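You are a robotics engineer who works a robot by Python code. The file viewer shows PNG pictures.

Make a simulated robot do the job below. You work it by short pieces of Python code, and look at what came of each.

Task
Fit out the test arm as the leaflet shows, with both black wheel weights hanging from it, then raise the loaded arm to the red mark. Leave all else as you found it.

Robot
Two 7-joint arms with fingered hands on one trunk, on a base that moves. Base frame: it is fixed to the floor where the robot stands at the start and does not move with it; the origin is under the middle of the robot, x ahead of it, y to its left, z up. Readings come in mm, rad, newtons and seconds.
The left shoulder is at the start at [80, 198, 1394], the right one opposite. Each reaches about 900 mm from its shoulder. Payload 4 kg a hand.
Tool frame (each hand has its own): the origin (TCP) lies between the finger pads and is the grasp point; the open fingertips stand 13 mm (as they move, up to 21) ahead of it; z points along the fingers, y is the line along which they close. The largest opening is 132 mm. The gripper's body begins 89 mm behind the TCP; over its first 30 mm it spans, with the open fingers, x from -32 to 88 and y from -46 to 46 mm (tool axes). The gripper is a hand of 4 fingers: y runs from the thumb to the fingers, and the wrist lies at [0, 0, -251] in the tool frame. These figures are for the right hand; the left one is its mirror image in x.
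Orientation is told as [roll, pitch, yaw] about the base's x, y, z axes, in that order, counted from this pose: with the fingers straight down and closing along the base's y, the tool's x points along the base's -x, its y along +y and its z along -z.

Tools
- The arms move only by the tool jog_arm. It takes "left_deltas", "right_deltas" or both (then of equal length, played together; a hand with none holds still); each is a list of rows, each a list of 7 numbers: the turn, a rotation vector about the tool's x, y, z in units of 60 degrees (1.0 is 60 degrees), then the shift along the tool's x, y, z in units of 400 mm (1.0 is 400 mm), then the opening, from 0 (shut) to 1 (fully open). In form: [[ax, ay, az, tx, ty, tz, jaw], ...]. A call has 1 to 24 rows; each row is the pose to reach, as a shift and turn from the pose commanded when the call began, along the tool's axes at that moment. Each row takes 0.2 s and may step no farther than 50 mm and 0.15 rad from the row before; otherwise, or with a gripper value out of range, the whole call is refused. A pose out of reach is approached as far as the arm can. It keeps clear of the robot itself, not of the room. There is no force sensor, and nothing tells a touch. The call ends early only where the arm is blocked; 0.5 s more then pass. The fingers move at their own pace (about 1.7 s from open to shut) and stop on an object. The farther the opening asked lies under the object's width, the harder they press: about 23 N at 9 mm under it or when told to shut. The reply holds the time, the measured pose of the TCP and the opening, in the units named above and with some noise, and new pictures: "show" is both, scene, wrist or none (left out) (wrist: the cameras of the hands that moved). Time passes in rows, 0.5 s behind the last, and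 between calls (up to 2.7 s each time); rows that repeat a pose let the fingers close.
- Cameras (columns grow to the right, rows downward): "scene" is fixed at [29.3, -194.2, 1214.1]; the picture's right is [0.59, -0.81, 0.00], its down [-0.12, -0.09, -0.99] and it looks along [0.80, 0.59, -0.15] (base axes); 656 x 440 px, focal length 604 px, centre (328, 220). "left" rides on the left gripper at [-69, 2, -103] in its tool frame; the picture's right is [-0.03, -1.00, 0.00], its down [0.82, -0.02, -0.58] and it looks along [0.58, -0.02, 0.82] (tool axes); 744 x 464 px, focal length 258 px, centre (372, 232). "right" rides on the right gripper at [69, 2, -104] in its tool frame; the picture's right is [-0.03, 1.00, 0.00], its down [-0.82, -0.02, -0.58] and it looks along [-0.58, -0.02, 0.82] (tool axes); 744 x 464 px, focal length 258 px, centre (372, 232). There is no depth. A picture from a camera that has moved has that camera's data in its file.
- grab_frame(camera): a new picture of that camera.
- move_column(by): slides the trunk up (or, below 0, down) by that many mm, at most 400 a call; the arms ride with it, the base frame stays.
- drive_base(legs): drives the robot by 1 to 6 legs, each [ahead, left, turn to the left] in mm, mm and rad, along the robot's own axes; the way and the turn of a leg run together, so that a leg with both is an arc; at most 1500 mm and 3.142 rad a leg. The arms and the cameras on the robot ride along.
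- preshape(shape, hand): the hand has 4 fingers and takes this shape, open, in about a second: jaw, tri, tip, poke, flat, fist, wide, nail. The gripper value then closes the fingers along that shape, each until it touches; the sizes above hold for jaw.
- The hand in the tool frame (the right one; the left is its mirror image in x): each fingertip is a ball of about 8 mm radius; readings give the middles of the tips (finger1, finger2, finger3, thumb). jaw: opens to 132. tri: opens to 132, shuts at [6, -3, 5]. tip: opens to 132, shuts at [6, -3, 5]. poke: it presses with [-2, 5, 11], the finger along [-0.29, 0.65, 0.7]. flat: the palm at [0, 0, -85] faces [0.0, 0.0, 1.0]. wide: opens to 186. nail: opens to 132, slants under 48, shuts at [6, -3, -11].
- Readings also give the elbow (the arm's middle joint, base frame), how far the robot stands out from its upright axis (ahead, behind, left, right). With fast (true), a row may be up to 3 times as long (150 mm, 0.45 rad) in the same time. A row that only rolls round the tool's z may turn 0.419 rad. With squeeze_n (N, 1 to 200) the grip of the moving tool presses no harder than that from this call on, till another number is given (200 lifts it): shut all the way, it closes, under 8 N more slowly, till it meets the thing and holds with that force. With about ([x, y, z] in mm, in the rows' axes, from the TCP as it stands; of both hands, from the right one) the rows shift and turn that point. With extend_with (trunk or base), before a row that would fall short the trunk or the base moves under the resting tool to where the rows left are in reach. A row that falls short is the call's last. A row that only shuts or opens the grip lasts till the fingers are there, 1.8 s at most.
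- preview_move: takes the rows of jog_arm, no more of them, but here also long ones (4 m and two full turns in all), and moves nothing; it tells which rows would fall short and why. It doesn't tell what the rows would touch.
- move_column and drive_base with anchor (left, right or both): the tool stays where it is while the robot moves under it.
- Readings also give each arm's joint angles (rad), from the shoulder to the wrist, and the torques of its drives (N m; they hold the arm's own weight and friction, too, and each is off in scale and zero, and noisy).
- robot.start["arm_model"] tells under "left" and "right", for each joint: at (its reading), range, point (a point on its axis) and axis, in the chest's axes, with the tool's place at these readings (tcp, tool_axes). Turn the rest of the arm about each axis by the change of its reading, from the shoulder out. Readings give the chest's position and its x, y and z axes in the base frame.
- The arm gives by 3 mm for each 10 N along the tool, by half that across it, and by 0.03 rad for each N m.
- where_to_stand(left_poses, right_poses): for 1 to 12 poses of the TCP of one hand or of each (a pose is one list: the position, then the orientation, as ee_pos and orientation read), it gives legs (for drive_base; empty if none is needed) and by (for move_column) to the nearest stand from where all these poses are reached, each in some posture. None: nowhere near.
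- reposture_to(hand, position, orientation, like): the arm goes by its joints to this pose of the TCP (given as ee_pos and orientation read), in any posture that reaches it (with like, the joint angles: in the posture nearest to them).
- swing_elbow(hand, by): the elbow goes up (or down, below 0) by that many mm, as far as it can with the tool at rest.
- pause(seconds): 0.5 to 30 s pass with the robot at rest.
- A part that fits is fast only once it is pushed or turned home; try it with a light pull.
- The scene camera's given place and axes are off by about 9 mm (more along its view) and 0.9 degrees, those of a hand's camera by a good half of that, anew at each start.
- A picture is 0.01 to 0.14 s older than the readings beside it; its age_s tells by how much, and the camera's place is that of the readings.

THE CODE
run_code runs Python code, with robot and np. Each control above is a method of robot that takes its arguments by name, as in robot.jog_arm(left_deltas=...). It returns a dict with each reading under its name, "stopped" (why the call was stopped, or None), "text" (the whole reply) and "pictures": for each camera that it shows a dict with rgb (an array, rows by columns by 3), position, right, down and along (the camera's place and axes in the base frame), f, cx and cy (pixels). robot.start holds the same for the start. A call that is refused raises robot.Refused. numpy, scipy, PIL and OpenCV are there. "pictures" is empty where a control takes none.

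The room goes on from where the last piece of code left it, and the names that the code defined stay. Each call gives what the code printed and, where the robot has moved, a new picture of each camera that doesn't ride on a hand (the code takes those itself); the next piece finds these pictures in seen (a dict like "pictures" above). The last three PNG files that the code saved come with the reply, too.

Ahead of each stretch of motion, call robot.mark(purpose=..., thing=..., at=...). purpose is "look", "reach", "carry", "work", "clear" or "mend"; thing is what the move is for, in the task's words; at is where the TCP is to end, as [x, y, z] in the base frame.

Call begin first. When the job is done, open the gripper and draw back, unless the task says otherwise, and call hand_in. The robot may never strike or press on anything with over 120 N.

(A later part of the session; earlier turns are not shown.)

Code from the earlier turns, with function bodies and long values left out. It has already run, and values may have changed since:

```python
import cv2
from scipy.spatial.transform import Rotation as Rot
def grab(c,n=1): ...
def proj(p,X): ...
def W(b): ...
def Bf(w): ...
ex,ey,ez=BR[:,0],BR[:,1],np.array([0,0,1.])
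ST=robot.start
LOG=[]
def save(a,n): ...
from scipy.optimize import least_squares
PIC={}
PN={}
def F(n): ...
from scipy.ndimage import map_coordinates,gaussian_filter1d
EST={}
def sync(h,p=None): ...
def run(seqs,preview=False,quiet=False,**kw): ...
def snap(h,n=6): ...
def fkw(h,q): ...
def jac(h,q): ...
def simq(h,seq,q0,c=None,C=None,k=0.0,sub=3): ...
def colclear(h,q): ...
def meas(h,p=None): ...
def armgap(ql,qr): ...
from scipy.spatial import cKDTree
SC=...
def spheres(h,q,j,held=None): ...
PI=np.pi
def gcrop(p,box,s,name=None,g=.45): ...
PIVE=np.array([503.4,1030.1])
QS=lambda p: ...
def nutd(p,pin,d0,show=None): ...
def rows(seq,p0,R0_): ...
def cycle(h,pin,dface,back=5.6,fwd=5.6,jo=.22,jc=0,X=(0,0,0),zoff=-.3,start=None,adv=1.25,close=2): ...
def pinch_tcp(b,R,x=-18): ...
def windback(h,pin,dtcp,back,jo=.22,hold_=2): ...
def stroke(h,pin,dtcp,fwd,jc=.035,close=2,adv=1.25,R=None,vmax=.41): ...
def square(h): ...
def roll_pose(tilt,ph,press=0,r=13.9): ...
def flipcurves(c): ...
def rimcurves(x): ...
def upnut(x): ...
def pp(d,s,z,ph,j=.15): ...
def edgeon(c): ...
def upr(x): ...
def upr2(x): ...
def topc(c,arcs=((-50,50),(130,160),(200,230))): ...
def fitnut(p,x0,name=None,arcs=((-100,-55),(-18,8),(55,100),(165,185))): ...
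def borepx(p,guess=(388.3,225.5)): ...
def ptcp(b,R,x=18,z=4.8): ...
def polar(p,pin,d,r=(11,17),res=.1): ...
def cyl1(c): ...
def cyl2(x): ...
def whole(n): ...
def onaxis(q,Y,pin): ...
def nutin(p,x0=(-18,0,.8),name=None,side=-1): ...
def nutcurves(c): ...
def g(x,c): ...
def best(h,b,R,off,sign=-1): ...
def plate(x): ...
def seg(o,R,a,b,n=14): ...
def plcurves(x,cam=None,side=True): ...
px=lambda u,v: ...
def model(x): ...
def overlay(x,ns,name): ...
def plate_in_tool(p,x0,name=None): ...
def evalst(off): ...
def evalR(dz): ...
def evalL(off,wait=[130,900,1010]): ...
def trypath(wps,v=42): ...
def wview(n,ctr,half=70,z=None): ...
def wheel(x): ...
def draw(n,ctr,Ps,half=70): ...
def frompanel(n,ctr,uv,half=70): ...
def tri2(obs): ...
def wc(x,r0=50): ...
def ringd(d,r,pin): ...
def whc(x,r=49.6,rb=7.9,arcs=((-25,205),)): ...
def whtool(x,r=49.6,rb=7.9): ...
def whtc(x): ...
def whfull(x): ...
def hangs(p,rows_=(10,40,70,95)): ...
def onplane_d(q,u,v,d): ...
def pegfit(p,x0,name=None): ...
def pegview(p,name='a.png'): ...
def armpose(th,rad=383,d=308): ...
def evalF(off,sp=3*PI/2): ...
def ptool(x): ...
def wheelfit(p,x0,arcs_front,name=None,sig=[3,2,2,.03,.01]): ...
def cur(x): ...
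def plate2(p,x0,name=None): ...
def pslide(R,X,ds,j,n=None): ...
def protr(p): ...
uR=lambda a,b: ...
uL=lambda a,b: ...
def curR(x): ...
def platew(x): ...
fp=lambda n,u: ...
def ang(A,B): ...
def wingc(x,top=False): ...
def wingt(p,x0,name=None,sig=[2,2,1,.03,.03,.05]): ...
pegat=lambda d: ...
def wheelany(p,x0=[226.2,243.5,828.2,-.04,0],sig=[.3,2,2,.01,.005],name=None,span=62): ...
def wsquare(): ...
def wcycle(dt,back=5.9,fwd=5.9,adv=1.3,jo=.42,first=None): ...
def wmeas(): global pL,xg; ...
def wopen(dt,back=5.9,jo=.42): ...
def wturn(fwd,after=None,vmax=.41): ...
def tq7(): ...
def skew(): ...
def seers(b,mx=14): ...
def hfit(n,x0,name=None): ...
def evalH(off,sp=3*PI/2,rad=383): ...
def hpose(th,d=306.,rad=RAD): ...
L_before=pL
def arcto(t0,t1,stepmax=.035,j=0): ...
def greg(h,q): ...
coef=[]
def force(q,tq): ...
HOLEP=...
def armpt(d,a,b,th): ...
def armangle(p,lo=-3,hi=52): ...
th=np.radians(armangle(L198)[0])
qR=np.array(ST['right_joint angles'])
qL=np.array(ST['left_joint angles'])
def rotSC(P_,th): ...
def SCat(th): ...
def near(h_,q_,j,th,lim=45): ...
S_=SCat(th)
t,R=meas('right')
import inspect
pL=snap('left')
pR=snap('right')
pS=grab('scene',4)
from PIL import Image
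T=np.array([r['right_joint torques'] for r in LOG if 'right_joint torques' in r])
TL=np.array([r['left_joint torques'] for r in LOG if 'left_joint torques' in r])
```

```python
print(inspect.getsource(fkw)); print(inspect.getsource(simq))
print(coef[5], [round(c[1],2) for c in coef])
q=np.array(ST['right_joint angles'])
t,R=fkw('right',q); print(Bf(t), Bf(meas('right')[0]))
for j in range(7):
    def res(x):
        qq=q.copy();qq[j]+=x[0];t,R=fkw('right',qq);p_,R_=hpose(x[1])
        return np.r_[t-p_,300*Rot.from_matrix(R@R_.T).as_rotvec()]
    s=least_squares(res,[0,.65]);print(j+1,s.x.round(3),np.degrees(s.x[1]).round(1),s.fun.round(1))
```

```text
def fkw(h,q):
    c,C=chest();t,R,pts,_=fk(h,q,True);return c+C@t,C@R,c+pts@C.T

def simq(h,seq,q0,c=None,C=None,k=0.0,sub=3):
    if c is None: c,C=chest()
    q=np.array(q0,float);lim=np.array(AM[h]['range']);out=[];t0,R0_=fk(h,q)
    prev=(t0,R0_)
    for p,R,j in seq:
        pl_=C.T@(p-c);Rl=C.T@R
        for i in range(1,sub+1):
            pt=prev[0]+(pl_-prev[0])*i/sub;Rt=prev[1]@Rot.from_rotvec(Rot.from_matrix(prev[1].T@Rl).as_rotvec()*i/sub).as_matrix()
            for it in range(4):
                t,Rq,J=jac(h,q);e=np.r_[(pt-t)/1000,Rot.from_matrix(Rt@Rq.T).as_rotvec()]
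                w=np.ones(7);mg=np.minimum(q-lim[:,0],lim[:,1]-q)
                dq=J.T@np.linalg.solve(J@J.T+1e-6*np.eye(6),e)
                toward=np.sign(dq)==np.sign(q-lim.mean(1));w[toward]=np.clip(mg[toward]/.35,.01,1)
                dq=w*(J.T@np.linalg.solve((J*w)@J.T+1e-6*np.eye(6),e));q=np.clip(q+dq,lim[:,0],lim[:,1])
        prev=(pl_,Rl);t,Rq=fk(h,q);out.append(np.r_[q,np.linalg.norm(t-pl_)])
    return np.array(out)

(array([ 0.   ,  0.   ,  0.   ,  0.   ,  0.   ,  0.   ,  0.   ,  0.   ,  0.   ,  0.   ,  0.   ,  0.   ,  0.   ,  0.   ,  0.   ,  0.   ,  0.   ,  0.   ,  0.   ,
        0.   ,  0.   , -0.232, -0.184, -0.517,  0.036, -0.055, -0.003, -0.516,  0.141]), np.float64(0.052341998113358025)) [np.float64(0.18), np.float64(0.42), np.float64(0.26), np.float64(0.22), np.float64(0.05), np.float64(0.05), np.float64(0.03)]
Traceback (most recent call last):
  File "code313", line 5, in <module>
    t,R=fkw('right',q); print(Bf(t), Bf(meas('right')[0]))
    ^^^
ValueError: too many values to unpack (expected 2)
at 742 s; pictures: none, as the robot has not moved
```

```python
q=np.array(ST['right_joint angles'])
t,R,_=fkw('right',q); print(Bf(t), Bf(meas('right')[0]), Rot.from_matrix(R@meas('right')[1].T).as_rotvec().round(3))
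import itertools
def fitj(js):
    def res(x):
        qq=q.copy();qq[list(js)]+=x[1:];t,R,_=fkw('right',qq);p_,R_=hpose(x[0])
        return np.r_[t-p_,300*Rot.from_matrix(R@R_.T).as_rotvec()]
    s=least_squares(res,[.65]+[0]*len(js));return s
for j in range(7):
    s=fitj([j]);print(j+1,s.x.round(3),np.degrees(s.x[0]).round(1),s.fun.round(1))
o=[]
for js in itertools.combinations(range(7),2):
    s=fitj(js);o.append((s.cost,js,s.x.round(3),s.fun.round(1)))
for a in sorted(o,key=lambda a:a[0])[:5]: print(a)
q5=np.array(LOG[-2]['right_joint angles'])
sq=simq('right',arcto(.11,.715),q5);print(sq.round(3))
```

```text
[ 318.194  185.86  1227.257] [ 323.484  186.004 1225.559] [ 0.    -0.002 -0.001]
1 [ 0.602 -0.01 ] 34.5 [ 12.5  -6.2 -13.9 -14.6  15.5   2.9]
2 [0.637 0.043] 36.5 [  5.8 -17.6   0.6 -11.1   3.   -0.8]
3 [0.644 0.05 ] 36.9 [ -1.8 -14.2   0.2 -10.4   0.9  -0.8]
4 [0.638 0.058] 36.6 [ -2.9 -12.   -3.9 -13.3  -0.8  -0.9]
5 [0.602 0.04 ] 34.5 [ 11.   -2.5 -12.  -10.6  12.6  10.9]
6 [0.602 0.069] 34.5 [11.9 -8.5  0.3 -4.6 -2.5  3. ]
7 [0.56  0.092] 32.1 [11.7 -3.6 -1.   0.7 16.1 -2.8]
(np.float64(28.108339727651096), (3, 6), array([0.603, 0.049, 0.074]), array([ 0.2, -5.8,  3.5, -0.1,  1.8, -2.6]))
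(np.float64(49.306550574642515), (0, 2), array([ 0.667, -0.026,  0.06 ]), array([ 0.6, -3.9, -1.6, -5. , -2.8,  6.9]))
(np.float64(59.6031289387825), (2, 6), array([0.61 , 0.04 , 0.063]), array([ 1.8, -8.3,  4.9,  0.1,  4.1, -2.3]))
(np.float64(82.11765932997156), (2, 4), array([0.646, 0.047, 0.032]), array([-0.7, -7.4, -0.6, -6.3, -0.6,  8.3]))
(np.float64(91.42916984203266), (0, 3), array([ 0.656, -0.022,  0.066]), array([-0.7, -2.8, -6.3, -9.3, -3.9,  5.7]))
[[ 0.549 -0.01   0.849  1.498  1.202 -1.176 -0.399  0.   ]
 [ 0.545  0.005  0.869  1.498  1.187 -1.205 -0.388  0.   ]
 [ 0.54   0.021  0.888  1.497  1.172 -1.234 -0.377  0.   ]
 [ 0.533  0.038  0.907  1.495  1.158 -1.263 -0.367  0.   ]
 [ 0.526  0.055  0.925  1.493  1.145 -1.292 -0.358  0.   ]
 [ 0.517  0.074  0.944  1.489  1.131 -1.321 -0.35   0.   ]
 [ 0.508  0.093  0.962  1.485  1.118 -1.351 -0.342  0.   ]
 [ 0.497  0.112  0.98   1.479  1.105 -1.38  -0.336  0.   ]
 [ 0.485  0.133  0.997  1.473  1.092 -1.41  -0.33   0.   ]
 [ 0.472  0.154  1.014  1.466  1.078 -1.439 -0.325  0.   ]
 [ 0.458  0.175  1.03   1.458  1.065 -1.468 -0.321  0.   ]
 [ 0.443  0.198  1.046  1.449  1.052 -1.498 -0.318  0.   ]
 [ 0.426  0.221  1.061  1.439  1.038 -1.527 -0.316  0.   ]
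 [ 0.408  0.244  1.076  1.429  1.023 -1.556 -0.316  0.   ]
 [ 0.389  0.268  1.09   1.417  1.008 -1.584 -0.316  0.   ]
 [ 0.368  0.293  1.103  1.405  0.993 -1.613 -0.318  0.   ]
 [ 0.347  0.318  1.115  1.392  0.976 -1.641 -0.32   0.   ]
 [ 0.323  0.343  1.127  1.379  0.959 -1.668 -0.324  0.   ]
 [ 0.311  0.356  1.132  1.372  0.95  -1.681 -0.327  0.   ]]
at 742 s; pictures: none, as the robot has not moved
```

```python
sync('right')
PV=W([309,PIVE[0],PIVE[1]])
def about_piv(p,a):
    b=Bf(p);r_=np.hypot(b[1]-PIVE[0],b[2]-PIVE[1]);t_=np.arctan2(b[2]-PIVE[1],PIVE[0]-b[1])+a
    return W([b[0],PIVE[0]-r_*np.cos(t_),PIVE[1]+r_*np.sin(t_)])
def report():
    p,R=meas('right');b=Bf(p);t_=np.arctan2(b[2]-PIVE[1],PIVE[0]-b[1])
    Fo=force(ST['right_joint angles'],ST['right_joint torques']);tan=Fo[1]*np.sin(t_)+Fo[2]*np.cos(t_);rad_=-Fo[1]*np.cos(t_)+Fo[2]*np.sin(t_)
    a=armangle(snap('left',3))
    print('hand th',np.degrees(t_).round(2),'d',b[0].round(1),'rad',np.hypot(b[1]-PIVE[0],b[2]-PIVE[1]).round(1),'| tan',tan.round(1),'radial',rad_.round(1),'axial',Fo[0].round(1),'| arm',a,'tips',ST['right_fingertips'],'tq',ST['right_joint torques'])
    return tan,a[0]
report()
p0_,R0h=EST['right']
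robot.mark(purpose='work',thing='loaded test arm (red handle)',at=[float(x) for x in hpose(.79,320)[0]])
seq=[(about_piv(p0_,a),R0h,0) for a in (.007,.014,.021)]
run({'right':seq})
report()
```

```text
sync right [ 17.5 -35.7 -49.1] [56.3 44.6 -2.5]
residual [-6.8 14.7 16.3 12.7  4.7  4.7 -0.1] force by hand (d,s,z) [-15.7  14.9  22. ] moment [-0.17  0.31 -0.17]
pic L201
hand th 31.63 d 323.5 rad 372.8 | tan 26.5 radial -1.1 axial -15.7 | arm (30.0, 1741) tips [[18.1, 4.9, 0.5], [-18.2, -3.0, -3.5], [-18.0, -15.0, 3.4], [18.8, -20.2, 4.2]] tq [-7.0, 29.21, 27.53, 16.49, 4.87, 5.88, 0.12]
right at [ 324.9  186.2 1225.1] err [ 1.4 -4.  -7.1] rot [ 1.  5. -3.] grip 18.9 q [ 0.39  0.31  1.08  1.35  1.   -1.61 -0.38] t 742.7
residual [-8.6 19.2 20.8 15.4  5.5  6.5  0.1] force by hand (d,s,z) [-14.3  17.9  30.2] moment [-0.06  0.49 -0.41]
pic L202
hand th 31.58 d 324.9 rad 372.3 | tan 35.1 radial 0.6 axial -14.3 | arm (29.55, 1828) tips [[17.5, 2.6, 0.2], [-18.2, -3.0, -3.5], [-17.5, -14.2, 2.5], [18.1, -20.5, 4.3]] tq [-8.84, 33.74, 32.06, 19.16, 5.71, 7.68, 0.29]
at 743 s; pictures: scene
```

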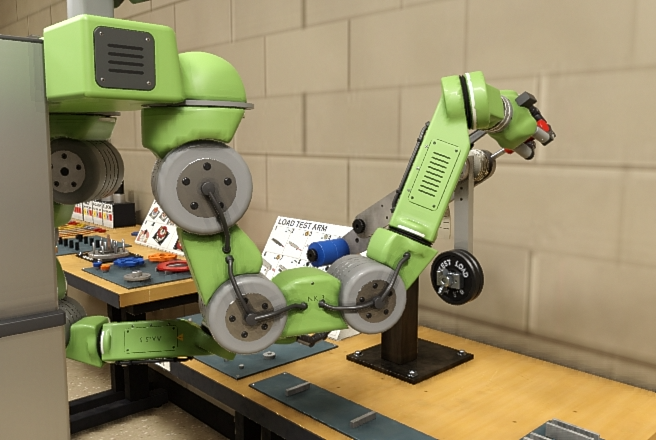

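```python
for k,v in SC.items(): print(k,v.min(0).round(),v.max(0).round())
print(type(PN),len(PN))
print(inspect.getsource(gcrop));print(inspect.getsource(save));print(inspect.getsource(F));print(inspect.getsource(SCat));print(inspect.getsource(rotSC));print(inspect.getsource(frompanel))
import os;print(sorted(os.listdir('.'))[:100])
print(ST['chest position'],ST['chest axes'],ST['left_joint torques'],[ (r['clock'],r['left_joint torques'],r['left_ee_pos']) for r in LOG[-5:]])
```

```text
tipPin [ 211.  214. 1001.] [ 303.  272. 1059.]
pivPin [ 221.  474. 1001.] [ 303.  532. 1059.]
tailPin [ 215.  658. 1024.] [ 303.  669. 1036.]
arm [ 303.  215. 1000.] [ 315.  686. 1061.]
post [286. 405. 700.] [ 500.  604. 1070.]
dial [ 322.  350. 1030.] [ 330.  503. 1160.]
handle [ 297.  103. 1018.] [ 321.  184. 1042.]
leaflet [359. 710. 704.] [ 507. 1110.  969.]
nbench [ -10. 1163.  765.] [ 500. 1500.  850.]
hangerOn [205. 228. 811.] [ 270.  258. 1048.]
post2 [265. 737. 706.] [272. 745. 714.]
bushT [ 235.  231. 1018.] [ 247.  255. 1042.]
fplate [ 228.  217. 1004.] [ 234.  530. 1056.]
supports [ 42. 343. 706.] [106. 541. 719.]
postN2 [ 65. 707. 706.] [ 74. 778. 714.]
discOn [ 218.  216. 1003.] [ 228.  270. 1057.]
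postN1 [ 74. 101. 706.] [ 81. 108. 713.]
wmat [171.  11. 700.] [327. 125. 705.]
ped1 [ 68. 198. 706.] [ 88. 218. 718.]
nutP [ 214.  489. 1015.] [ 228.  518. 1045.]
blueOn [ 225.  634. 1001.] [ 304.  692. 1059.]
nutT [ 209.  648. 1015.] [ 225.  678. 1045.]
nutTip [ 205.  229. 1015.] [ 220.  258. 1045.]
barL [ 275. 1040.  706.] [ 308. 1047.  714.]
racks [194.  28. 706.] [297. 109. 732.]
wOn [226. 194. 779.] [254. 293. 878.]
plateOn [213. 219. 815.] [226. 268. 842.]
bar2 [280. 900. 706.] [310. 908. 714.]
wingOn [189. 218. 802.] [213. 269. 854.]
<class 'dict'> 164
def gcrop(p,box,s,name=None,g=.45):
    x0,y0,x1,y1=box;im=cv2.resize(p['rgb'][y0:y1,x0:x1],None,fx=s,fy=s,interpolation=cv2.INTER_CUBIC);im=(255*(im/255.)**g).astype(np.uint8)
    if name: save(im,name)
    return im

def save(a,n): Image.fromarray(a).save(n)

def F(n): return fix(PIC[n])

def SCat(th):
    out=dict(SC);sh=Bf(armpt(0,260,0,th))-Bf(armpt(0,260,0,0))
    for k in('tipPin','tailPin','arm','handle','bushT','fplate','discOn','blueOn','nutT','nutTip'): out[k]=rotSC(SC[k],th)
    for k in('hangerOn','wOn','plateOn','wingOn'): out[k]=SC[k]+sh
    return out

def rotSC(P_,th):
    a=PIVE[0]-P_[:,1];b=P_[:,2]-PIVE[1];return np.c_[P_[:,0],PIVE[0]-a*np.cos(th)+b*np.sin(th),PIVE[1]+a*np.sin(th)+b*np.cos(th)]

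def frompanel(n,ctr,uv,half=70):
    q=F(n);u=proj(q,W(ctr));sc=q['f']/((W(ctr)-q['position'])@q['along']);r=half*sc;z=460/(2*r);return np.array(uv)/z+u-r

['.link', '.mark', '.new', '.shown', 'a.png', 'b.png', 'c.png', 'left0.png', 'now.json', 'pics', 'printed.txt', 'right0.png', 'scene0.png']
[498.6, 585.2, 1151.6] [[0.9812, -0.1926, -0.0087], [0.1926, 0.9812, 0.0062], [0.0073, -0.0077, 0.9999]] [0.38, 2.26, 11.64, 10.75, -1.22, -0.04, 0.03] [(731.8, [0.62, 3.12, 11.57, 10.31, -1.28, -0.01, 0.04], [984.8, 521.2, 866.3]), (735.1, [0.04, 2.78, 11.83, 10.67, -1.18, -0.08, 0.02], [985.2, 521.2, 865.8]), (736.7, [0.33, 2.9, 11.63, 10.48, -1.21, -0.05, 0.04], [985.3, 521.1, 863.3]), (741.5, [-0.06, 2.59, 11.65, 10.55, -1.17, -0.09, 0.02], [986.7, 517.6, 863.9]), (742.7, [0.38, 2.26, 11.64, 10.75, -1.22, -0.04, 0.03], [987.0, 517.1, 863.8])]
at 743 s; pictures: none, as the robot has not moved
```

```python
print(len(PIC))
def vis(ptb):
    o=[]
    for n in PIC:
        try: q=F(n)
        except Exception as e: continue
        X=W(ptb);z=(X-q['position'])@q['along']
        if z<50: continue
        u=proj(q,X);h_,w_=q['rgb'].shape[:2]
        if 20<u[0]<w_-20 and 20<u[1]<h_-20: o.append((round(q['f']/z,2),n,u.round().tolist(),Bf(q['position']).round().tolist()))
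    return sorted(o,reverse=True)
print(*vis([430,900,840])[:14],sep='\n');print()
print(*vis([325,410,1110])[:30],sep='\n')
print(sorted(os.listdir('pics'))[:20],len(os.listdir('pics')))
```

```text
207
(np.float64(1.01), 'L3', [380.0, 168.0], [197.0, 915.0, 957.0])
(np.float64(0.88), 'L138', [109.0, 101.0], [105.0, 697.0, 1066.0])
(np.float64(0.88), 'L137', [107.0, 101.0], [106.0, 696.0, 1065.0])
(np.float64(0.83), 'L144', [123.0, 136.0], [111.0, 703.0, 1082.0])
(np.float64(0.81), 'L143', [131.0, 150.0], [111.0, 700.0, 1084.0])
(np.float64(0.79), 'L142', [137.0, 159.0], [111.0, 699.0, 1087.0])
(np.float64(0.79), 'L141', [138.0, 160.0], [110.0, 699.0, 1086.0])
(np.float64(0.78), 'L140', [139.0, 159.0], [109.0, 698.0, 1087.0])
(np.float64(0.78), 'L139', [139.0, 159.0], [106.0, 699.0, 1086.0])
(np.float64(0.77), 'L78', [42.0, 172.0], [113.0, 527.0, 1091.0])
(np.float64(0.76), 'L104', [47.0, 183.0], [116.0, 525.0, 1092.0])
(np.float64(0.73), 'L103', [63.0, 197.0], [117.0, 522.0, 1093.0])
(np.float64(0.7), 'L105', [79.0, 213.0], [115.0, 517.0, 1094.0])
(np.float64(0.67), 'L2', [374.0, 291.0], [197.0, 915.0, 1156.0])

(np.float64(2.05), 'R30', [37.0, 29.0], [167.0, 246.0, 1096.0])
(np.float64(1.52), 'R66', [126.0, 38.0], [116.0, 246.0, 1096.0])
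(np.float64(1.51), 'L105', [535.0, 49.0], [115.0, 517.0, 1094.0])
(np.float64(1.49), 'L103', [540.0, 61.0], [117.0, 522.0, 1093.0])
(np.float64(1.46), 'R61', [498.0, 101.0], [128.0, 439.0, 1028.0])
(np.float64(1.45), 'L104', [539.0, 69.0], [116.0, 525.0, 1092.0])
(np.float64(1.42), 'L78', [539.0, 76.0], [113.0, 527.0, 1091.0])
(np.float64(1.41), 'R64', [145.0, 38.0], [98.0, 247.0, 1098.0])
(np.float64(1.4), 'R60', [493.0, 100.0], [120.0, 439.0, 1028.0])
(np.float64(1.37), 'R29', [150.0, 36.0], [91.0, 246.0, 1096.0])
(np.float64(1.37), 'R16', [151.0, 38.0], [91.0, 247.0, 1097.0])
(np.float64(1.37), 'L99', [536.0, 97.0], [115.0, 532.0, 1090.0])
(np.float64(1.37), 'L166', [102.0, 26.0], [85.0, 423.0, 912.0])
(np.float64(1.37), 'L102', [537.0, 97.0], [115.0, 532.0, 1089.0])
(np.float64(1.36), 'R26', [152.0, 42.0], [91.0, 247.0, 1098.0])
(np.float64(1.36), 'L87', [535.0, 96.0], [113.0, 533.0, 1090.0])
(np.float64(1.35), 'R59', [487.0, 98.0], [111.0, 439.0, 1028.0])
(np.float64(1.35), 'L82', [534.0, 98.0], [112.0, 533.0, 1089.0])
(np.float64(1.34), 'R31', [156.0, 37.0], [86.0, 247.0, 1096.0])
(np.float64(1.34), 'R23', [155.0, 37.0], [85.0, 247.0, 1096.0])
(np.float64(1.34), 'R18', [154.0, 36.0], [86.0, 247.0, 1096.0])
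(np.float64(1.33), 'L77', [536.0, 104.0], [111.0, 537.0, 1088.0])
(np.float64(1.33), 'L76', [536.0, 104.0], [111.0, 537.0, 1087.0])
(np.float64(1.28), 'R58', [482.0, 95.0], [98.0, 439.0, 1027.0])
(np.float64(1.22), 'R57', [532.0, 90.0], [84.0, 438.0, 981.0])
(np.float64(1.18), 'R68', [52.0, 44.0], [60.0, 137.0, 1094.0])
(np.float64(1.08), 'R2', [477.0, 408.0], [34.0, 325.0, 1140.0])
(np.float64(1.05), 'L142', [648.0, 205.0], [111.0, 699.0, 1087.0])
(np.float64(1.05), 'L141', [647.0, 204.0], [110.0, 699.0, 1086.0])
(np.float64(1.05), 'L140', [646.0, 204.0], [109.0, 698.0, 1087.0])
['000_left.json', '000_left.png', '000_right.json', '000_right.png', '000_scene.json', '000_scene.png', '001_scene.json', '001_scene.png', '002_scene.json', '002_scene.png', '003_left.json', '003_left.png', '004_right.json', '004_right.png', '005_scene.json', '005_scene.png', '006_scene.json', '006_scene.png', '007_scene.json', '007_scene.png'] 4056
at 743 s; pictures: none, as the robot has not moved
```

```python
def u8(a): return np.clip(a,0,255).astype(np.uint8)
q=F('L3');save(cv2.resize(u8(q['rgb'][20:330,150:610]),None,fx=3.6,fy=3.6,interpolation=cv2.INTER_CUBIC),'a.png')
q=F('R2');save(cv2.resize(u8(q['rgb']),None,fx=2.2,fy=2.2,interpolation=cv2.INTER_CUBIC),'b.png')
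q=F('R60');save(cv2.resize(u8(q['rgb']),None,fx=2.2,fy=2.2,interpolation=cv2.INTER_CUBIC),'c.png')
```

```text
at 743 s; pictures: a.png, b.png, c.png
```

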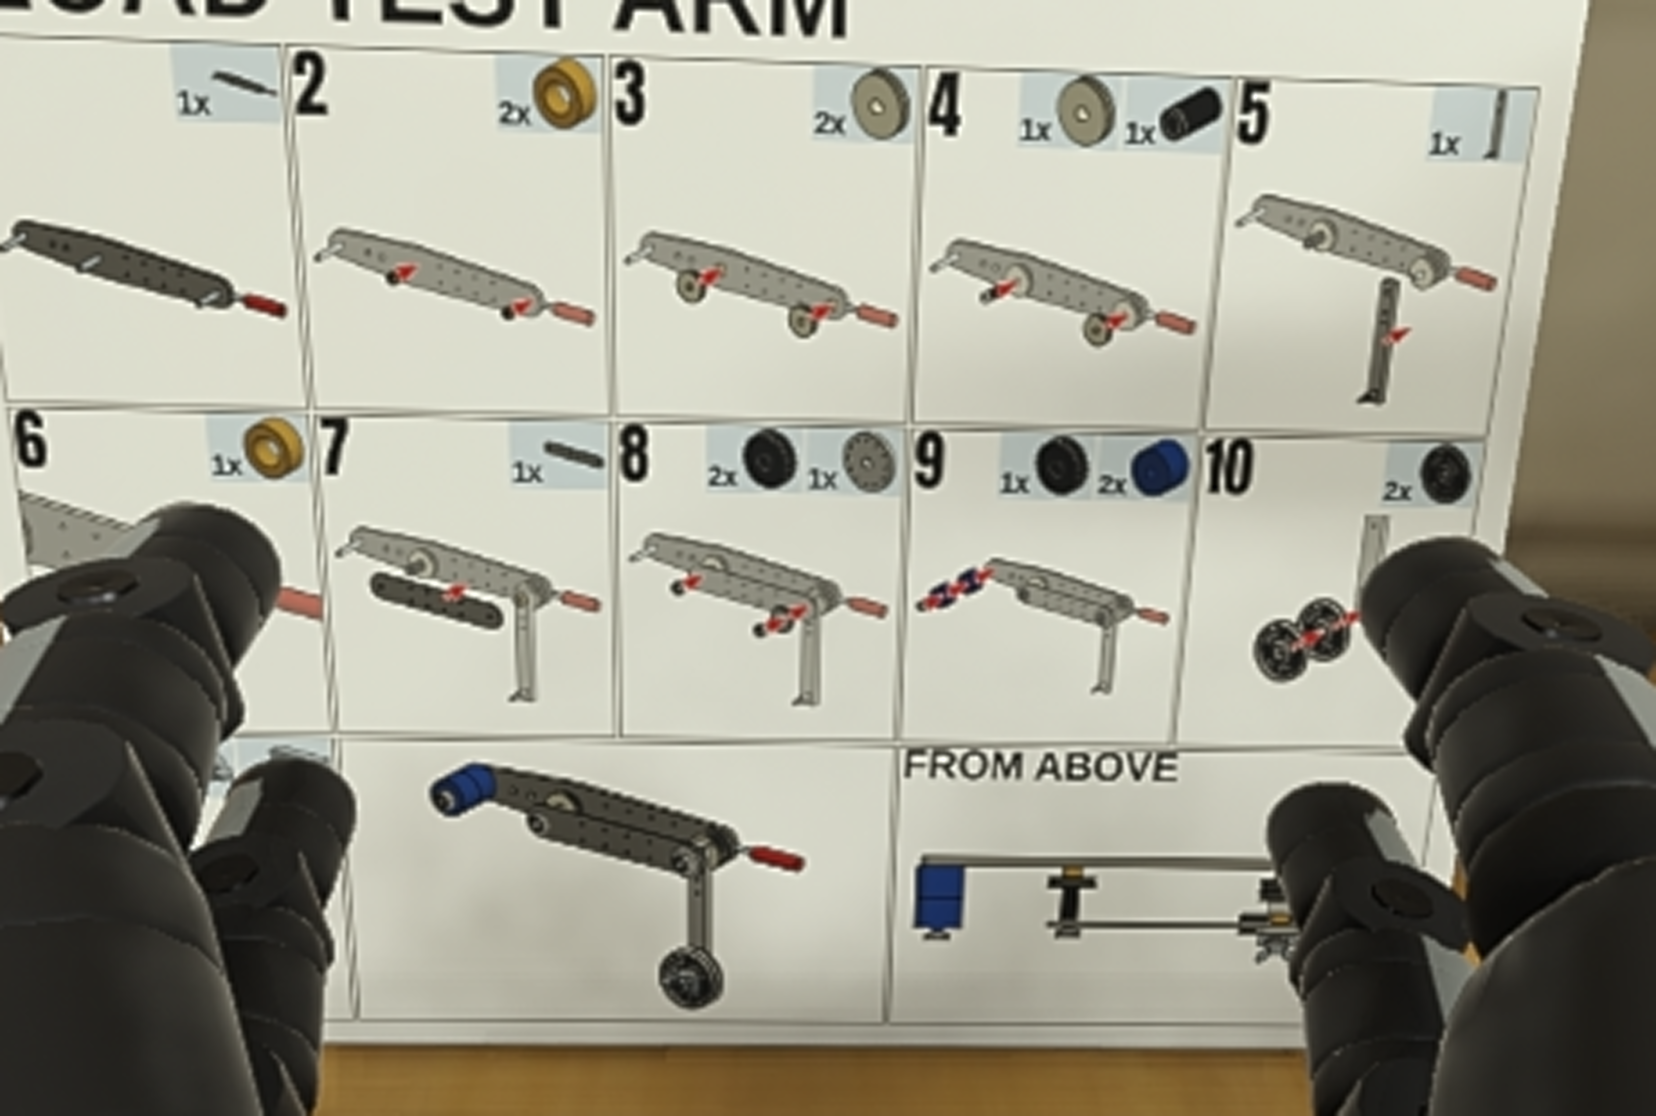

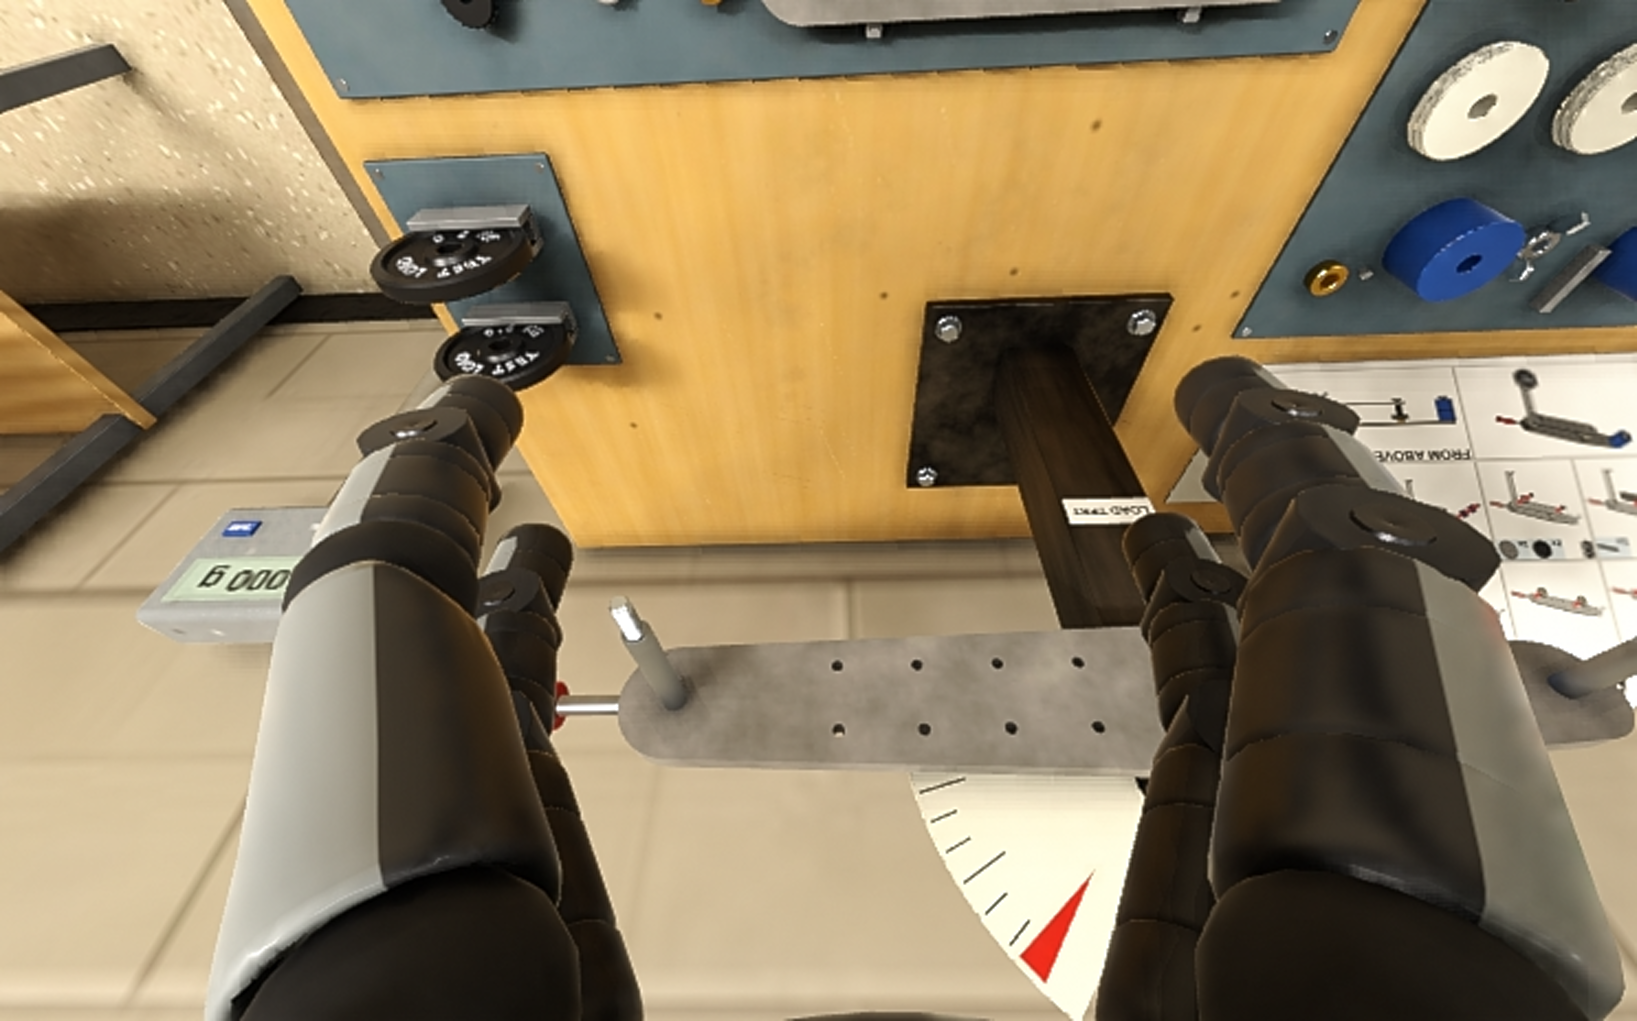

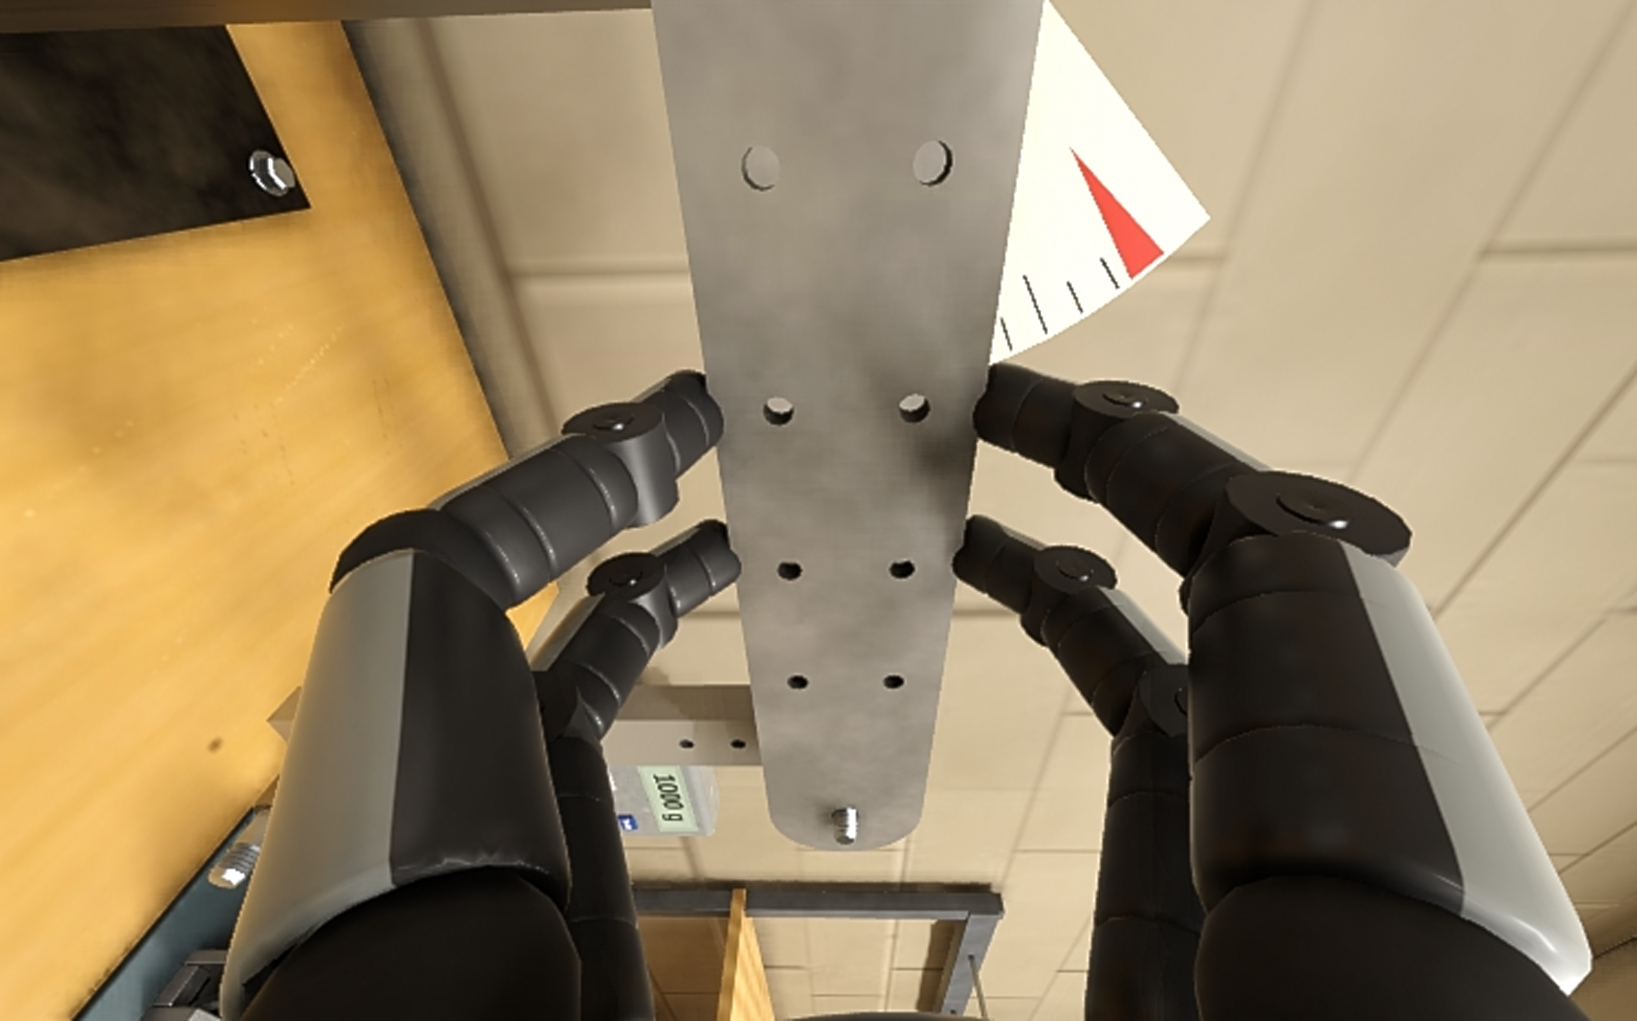

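```python
pS=grab('scene',8)
save(cv2.resize(u8(pS['rgb'][70:340,270:580]),None,fx=5,fy=5,interpolation=cv2.INTER_CUBIC),'a.png')
print([(n,Bf(F(n)['position']).round().tolist()) for n in PIC if n[0] not in 'LR'])
print(*vis([340,560,1000])[:40],sep='\n')
for r in LOG[-5:]: print(r['clock'],r['chest position'],r['chest axes'][2],r['right_ee_pos'],r['right_orientation'],r['right_fingertips'],r['right_grip_width'])
```

```text
[('S', [-665.0, -344.0, 1214.0])]
(np.float64(1.35), 'L12', [326.0, 246.0], [191.0, 476.0, 1090.0])
(np.float64(1.3), 'L101', [444.0, 91.0], [115.0, 510.0, 964.0])
(np.float64(1.29), 'L22', [333.0, 242.0], [182.0, 469.0, 1087.0])
(np.float64(1.15), 'L99', [302.0, 149.0], [115.0, 532.0, 1090.0])
(np.float64(1.15), 'L102', [302.0, 148.0], [115.0, 532.0, 1089.0])
(np.float64(1.14), 'L87', [302.0, 148.0], [113.0, 533.0, 1090.0])
(np.float64(1.14), 'L82', [302.0, 148.0], [112.0, 533.0, 1089.0])
(np.float64(1.14), 'L77', [305.0, 141.0], [111.0, 537.0, 1088.0])
(np.float64(1.14), 'L76', [304.0, 142.0], [111.0, 537.0, 1087.0])
(np.float64(1.13), 'L125', [335.0, 282.0], [181.0, 730.0, 1025.0])
(np.float64(1.13), 'L124', [334.0, 281.0], [181.0, 729.0, 1026.0])
(np.float64(1.13), 'L123', [334.0, 281.0], [181.0, 729.0, 1026.0])
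(np.float64(1.13), 'L104', [306.0, 158.0], [116.0, 525.0, 1092.0])
(np.float64(1.12), 'L78', [308.0, 155.0], [113.0, 527.0, 1091.0])
(np.float64(1.12), 'L103', [308.0, 161.0], [117.0, 522.0, 1093.0])
(np.float64(1.11), 'L202', [513.0, 41.0], [50.0, 591.0, 879.0])
(np.float64(1.11), 'L201', [511.0, 43.0], [51.0, 591.0, 880.0])
(np.float64(1.11), 'L199', [511.0, 43.0], [51.0, 591.0, 880.0])
(np.float64(1.11), 'L198', [511.0, 43.0], [51.0, 591.0, 880.0])
(np.float64(1.11), 'L136', [494.0, 140.0], [104.0, 662.0, 1079.0])
(np.float64(1.11), 'L105', [309.0, 165.0], [115.0, 517.0, 1094.0])
(np.float64(1.1), 'L135', [494.0, 137.0], [100.0, 664.0, 1079.0])
(np.float64(1.09), 'L36', [340.0, 236.0], [151.0, 458.0, 1103.0])
(np.float64(1.08), 'R39', [38.0, 127.0], [90.0, 249.0, 1057.0])
(np.float64(1.08), 'L196', [508.0, 48.0], [47.0, 595.0, 881.0])
(np.float64(1.08), 'L194', [507.0, 49.0], [46.0, 595.0, 881.0])
(np.float64(1.07), 'R50', [41.0, 109.0], [103.0, 247.0, 1107.0])
(np.float64(1.07), 'R1', [316.0, 177.0], [248.0, 619.0, 1225.0])
(np.float64(1.07), 'L134', [487.0, 134.0], [91.0, 659.0, 1078.0])
(np.float64(1.04), 'R66', [52.0, 188.0], [116.0, 246.0, 1096.0])
(np.float64(1.04), 'L11', [337.0, 200.0], [121.0, 476.0, 1091.0])
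(np.float64(1.03), 'L85', [327.0, 188.0], [113.0, 488.0, 1095.0])
(np.float64(1.03), 'L80', [326.0, 186.0], [111.0, 487.0, 1095.0])
(np.float64(1.02), 'R53', [125.0, 95.0], [77.0, 315.0, 1107.0])
(np.float64(1.02), 'L75', [332.0, 188.0], [109.0, 487.0, 1093.0])
(np.float64(0.99), 'L130', [342.0, 253.0], [141.0, 730.0, 1026.0])
(np.float64(0.99), 'L129', [341.0, 253.0], [141.0, 730.0, 1028.0])
(np.float64(0.98), 'R64', [70.0, 179.0], [98.0, 247.0, 1098.0])
(np.float64(0.98), 'L8', [428.0, 129.0], [66.0, 580.0, 1088.0])
(np.float64(0.98), 'L10', [339.0, 192.0], [102.0, 476.0, 1092.0])
731.8 [492.5, 593.9, 1154.7] [0.0011, -0.0008, 1.0] [1041.1, 102.3, 1030.0] [1.568, -0.003, -1.609] [[17.9, 38.0, 5.7], [-18.3, 36.1, 5.3], [-17.8, -37.1, 4.8], [17.7, -36.9, 5.0]] 59.2
735.1 [493.0, 594.0, 1154.7] [0.0016, -0.0008, 1.0] [1074.3, 99.9, 1030.1] [1.568, -0.003, -1.609] [[18.3, 17.5, 3.9], [-17.9, 15.7, 4.3], [-17.7, -16.5, 4.4], [18.0, -16.7, 5.3]] 20.1
736.7 [495.0, 591.7, 1154.3] [0.0039, -0.0025, 1.0] [1077.3, 100.7, 1060.6] [1.541, -0.096, -1.597] [[17.9, 12.4, 3.0], [-17.4, 10.5, 3.2], [-17.6, -19.6, 5.0], [18.8, -20.2, 4.2]] 21.8
741.5 [497.6, 586.7, 1153.9] [0.0063, -0.0069, 1.0] [1100.3, 151.5, 1226.1] [1.407, -0.643, -1.537] [[18.1, 4.9, 0.5], [-18.2, -3.0, -3.5], [-18.0, -15.0, 3.4], [18.8, -20.2, 4.2]] 19.8
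742.7 [498.6, 585.2, 1151.6] [0.0073, -0.0077, 0.9999] [1101.6, 152.5, 1224.8] [1.402, -0.642, -1.537] [[17.5, 2.6, 0.2], [-18.2, -3.0, -3.5], [-17.5, -14.2, 2.5], [18.1, -20.5, 4.3]] 18.9
at 743 s; pictures: a.png
```

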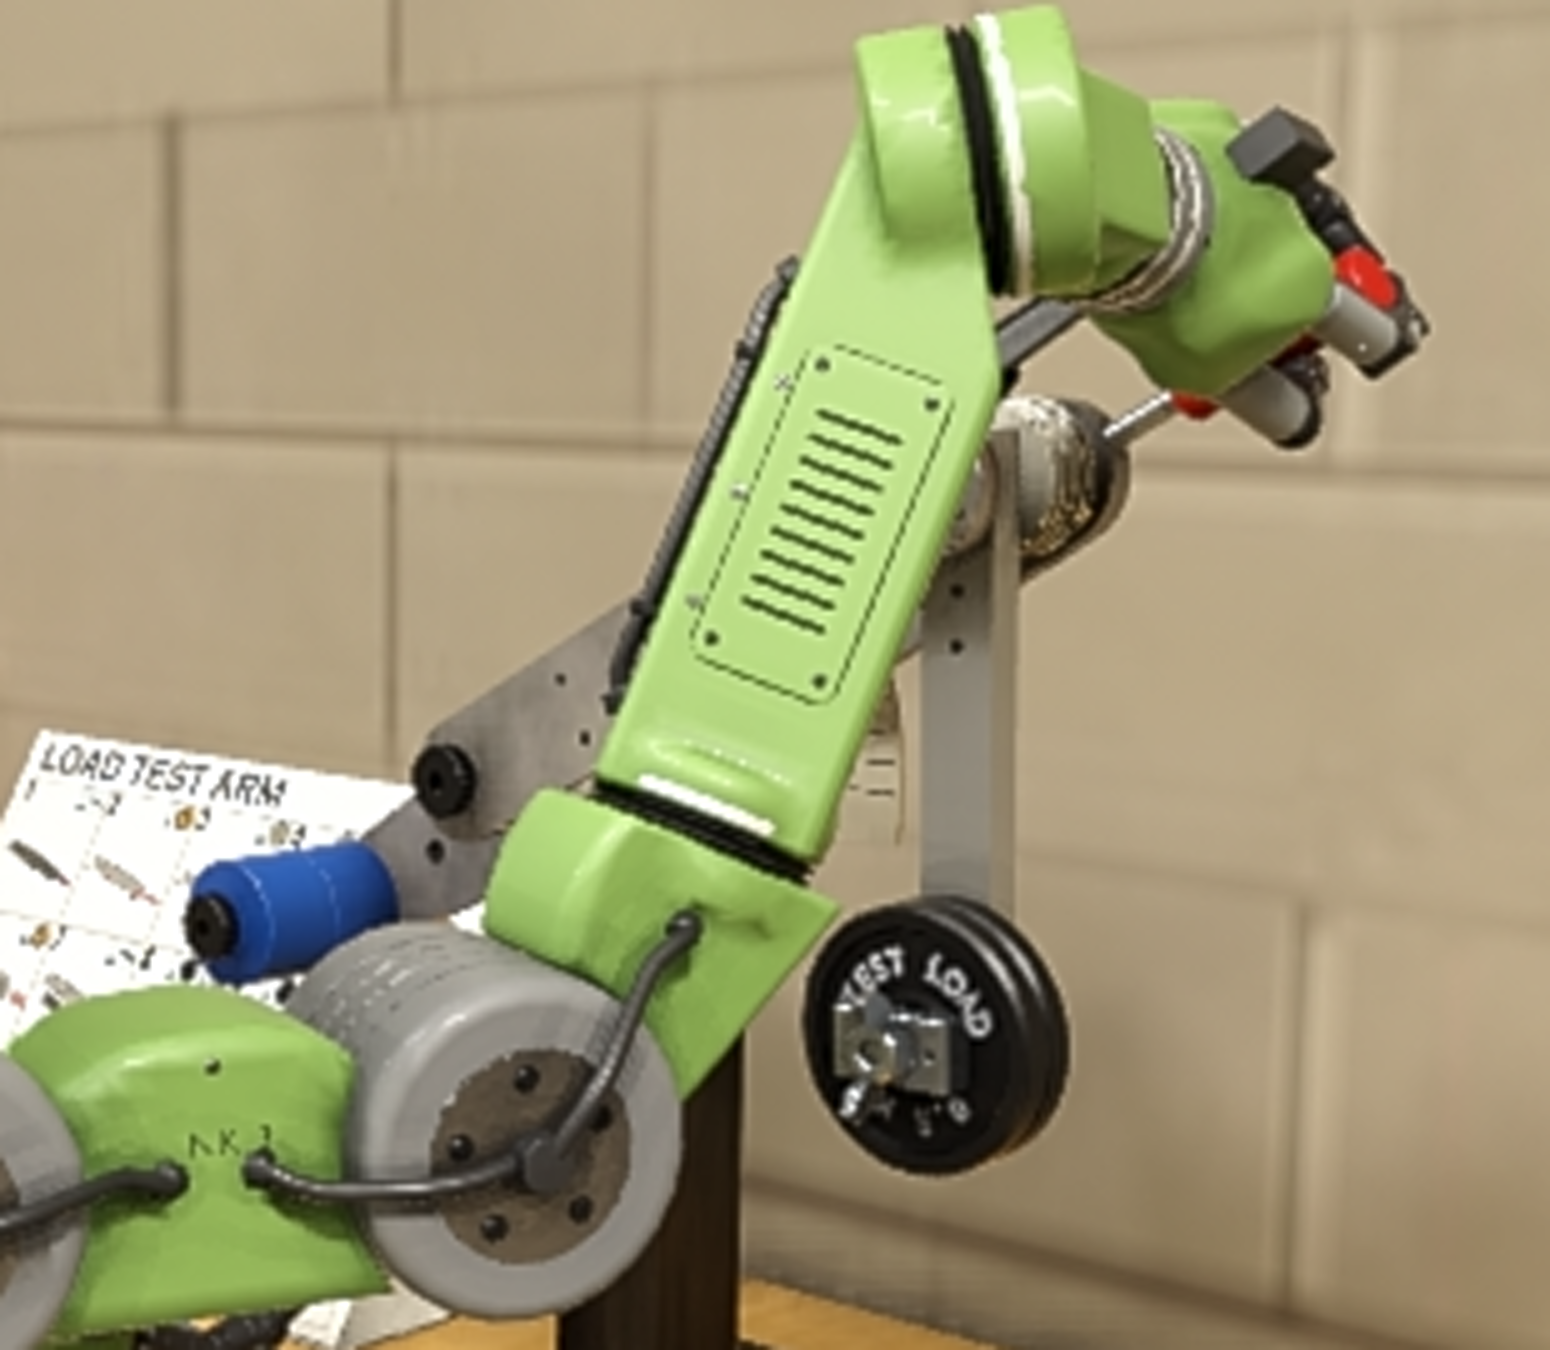

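```python
p0_,R0h=EST['right']
run({'right':[(about_piv(p0_,a),R0h,0) for a in (.009,.018,.027)]})
report()
print(ST['chest position'],ST['chest axes'][2])
pR=snap('right',2);save(cv2.resize(u8(pR['rgb']),None,fx=1.6,fy=1.6,interpolation=cv2.INTER_CUBIC),'b.png')
```

```text
right at [ 324.9  187.2 1227.8] err [  1.4  -8.5 -12.7] rot [ 2. 12. -5.] grip 18.9 q [ 0.38  0.31  1.09  1.35  0.99 -1.63 -0.36] t 743.8
residual [-11.7  26.6  27.4  19.8   6.8   9.5  -0. ] force by hand (d,s,z) [-10.2  22.5  43. ] moment [-0.23  0.41 -0.71]
pic L203
hand th 32.02 d 324.9 rad 372.9 | tan 48.4 radial 3.7 axial -10.2 | arm (29.75, 1784) tips [[18.5, 1.4, -1.0], [-18.5, -5.1, -4.1], [-18.2, -14.7, 2.9], [18.6, -21.6, 4.6]] tq [-11.94, 41.1, 38.57, 23.5, 6.93, 10.61, 0.16]
[499.4, 582.8, 1154.2] [0.0078, -0.0099, 0.9999]
pic R204
at 744 s; pictures: scene, b.png
```

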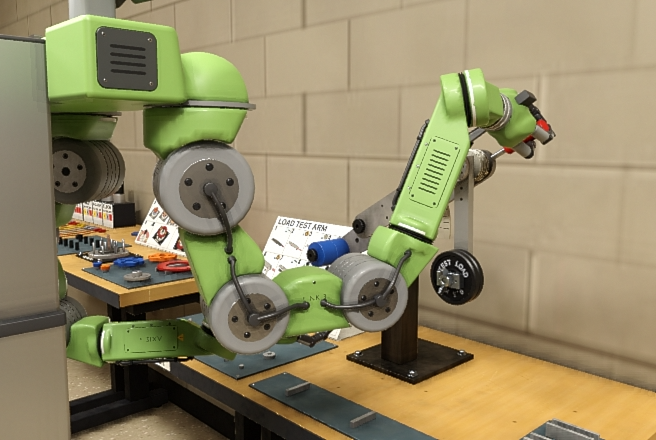

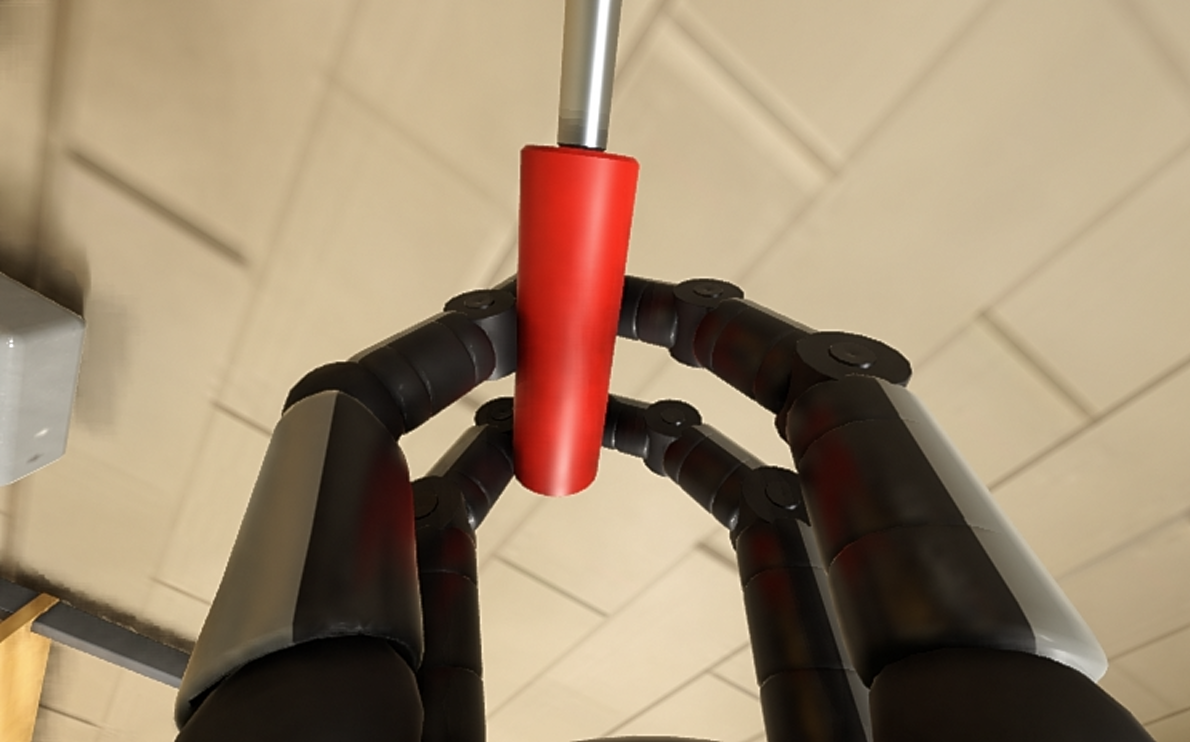

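```python
for n,fn in (('R1','a.png'),('L125','b.png'),('L101','c.png')):
    q=F(n);im=u8(q['rgb']);im=(255*(im/255.)**.6).astype(np.uint8);save(cv2.resize(im,None,fx=2.2,fy=2.2,interpolation=cv2.INTER_CUBIC),fn)
```

```text
at 744 s; pictures: a.png, b.png, c.png
```

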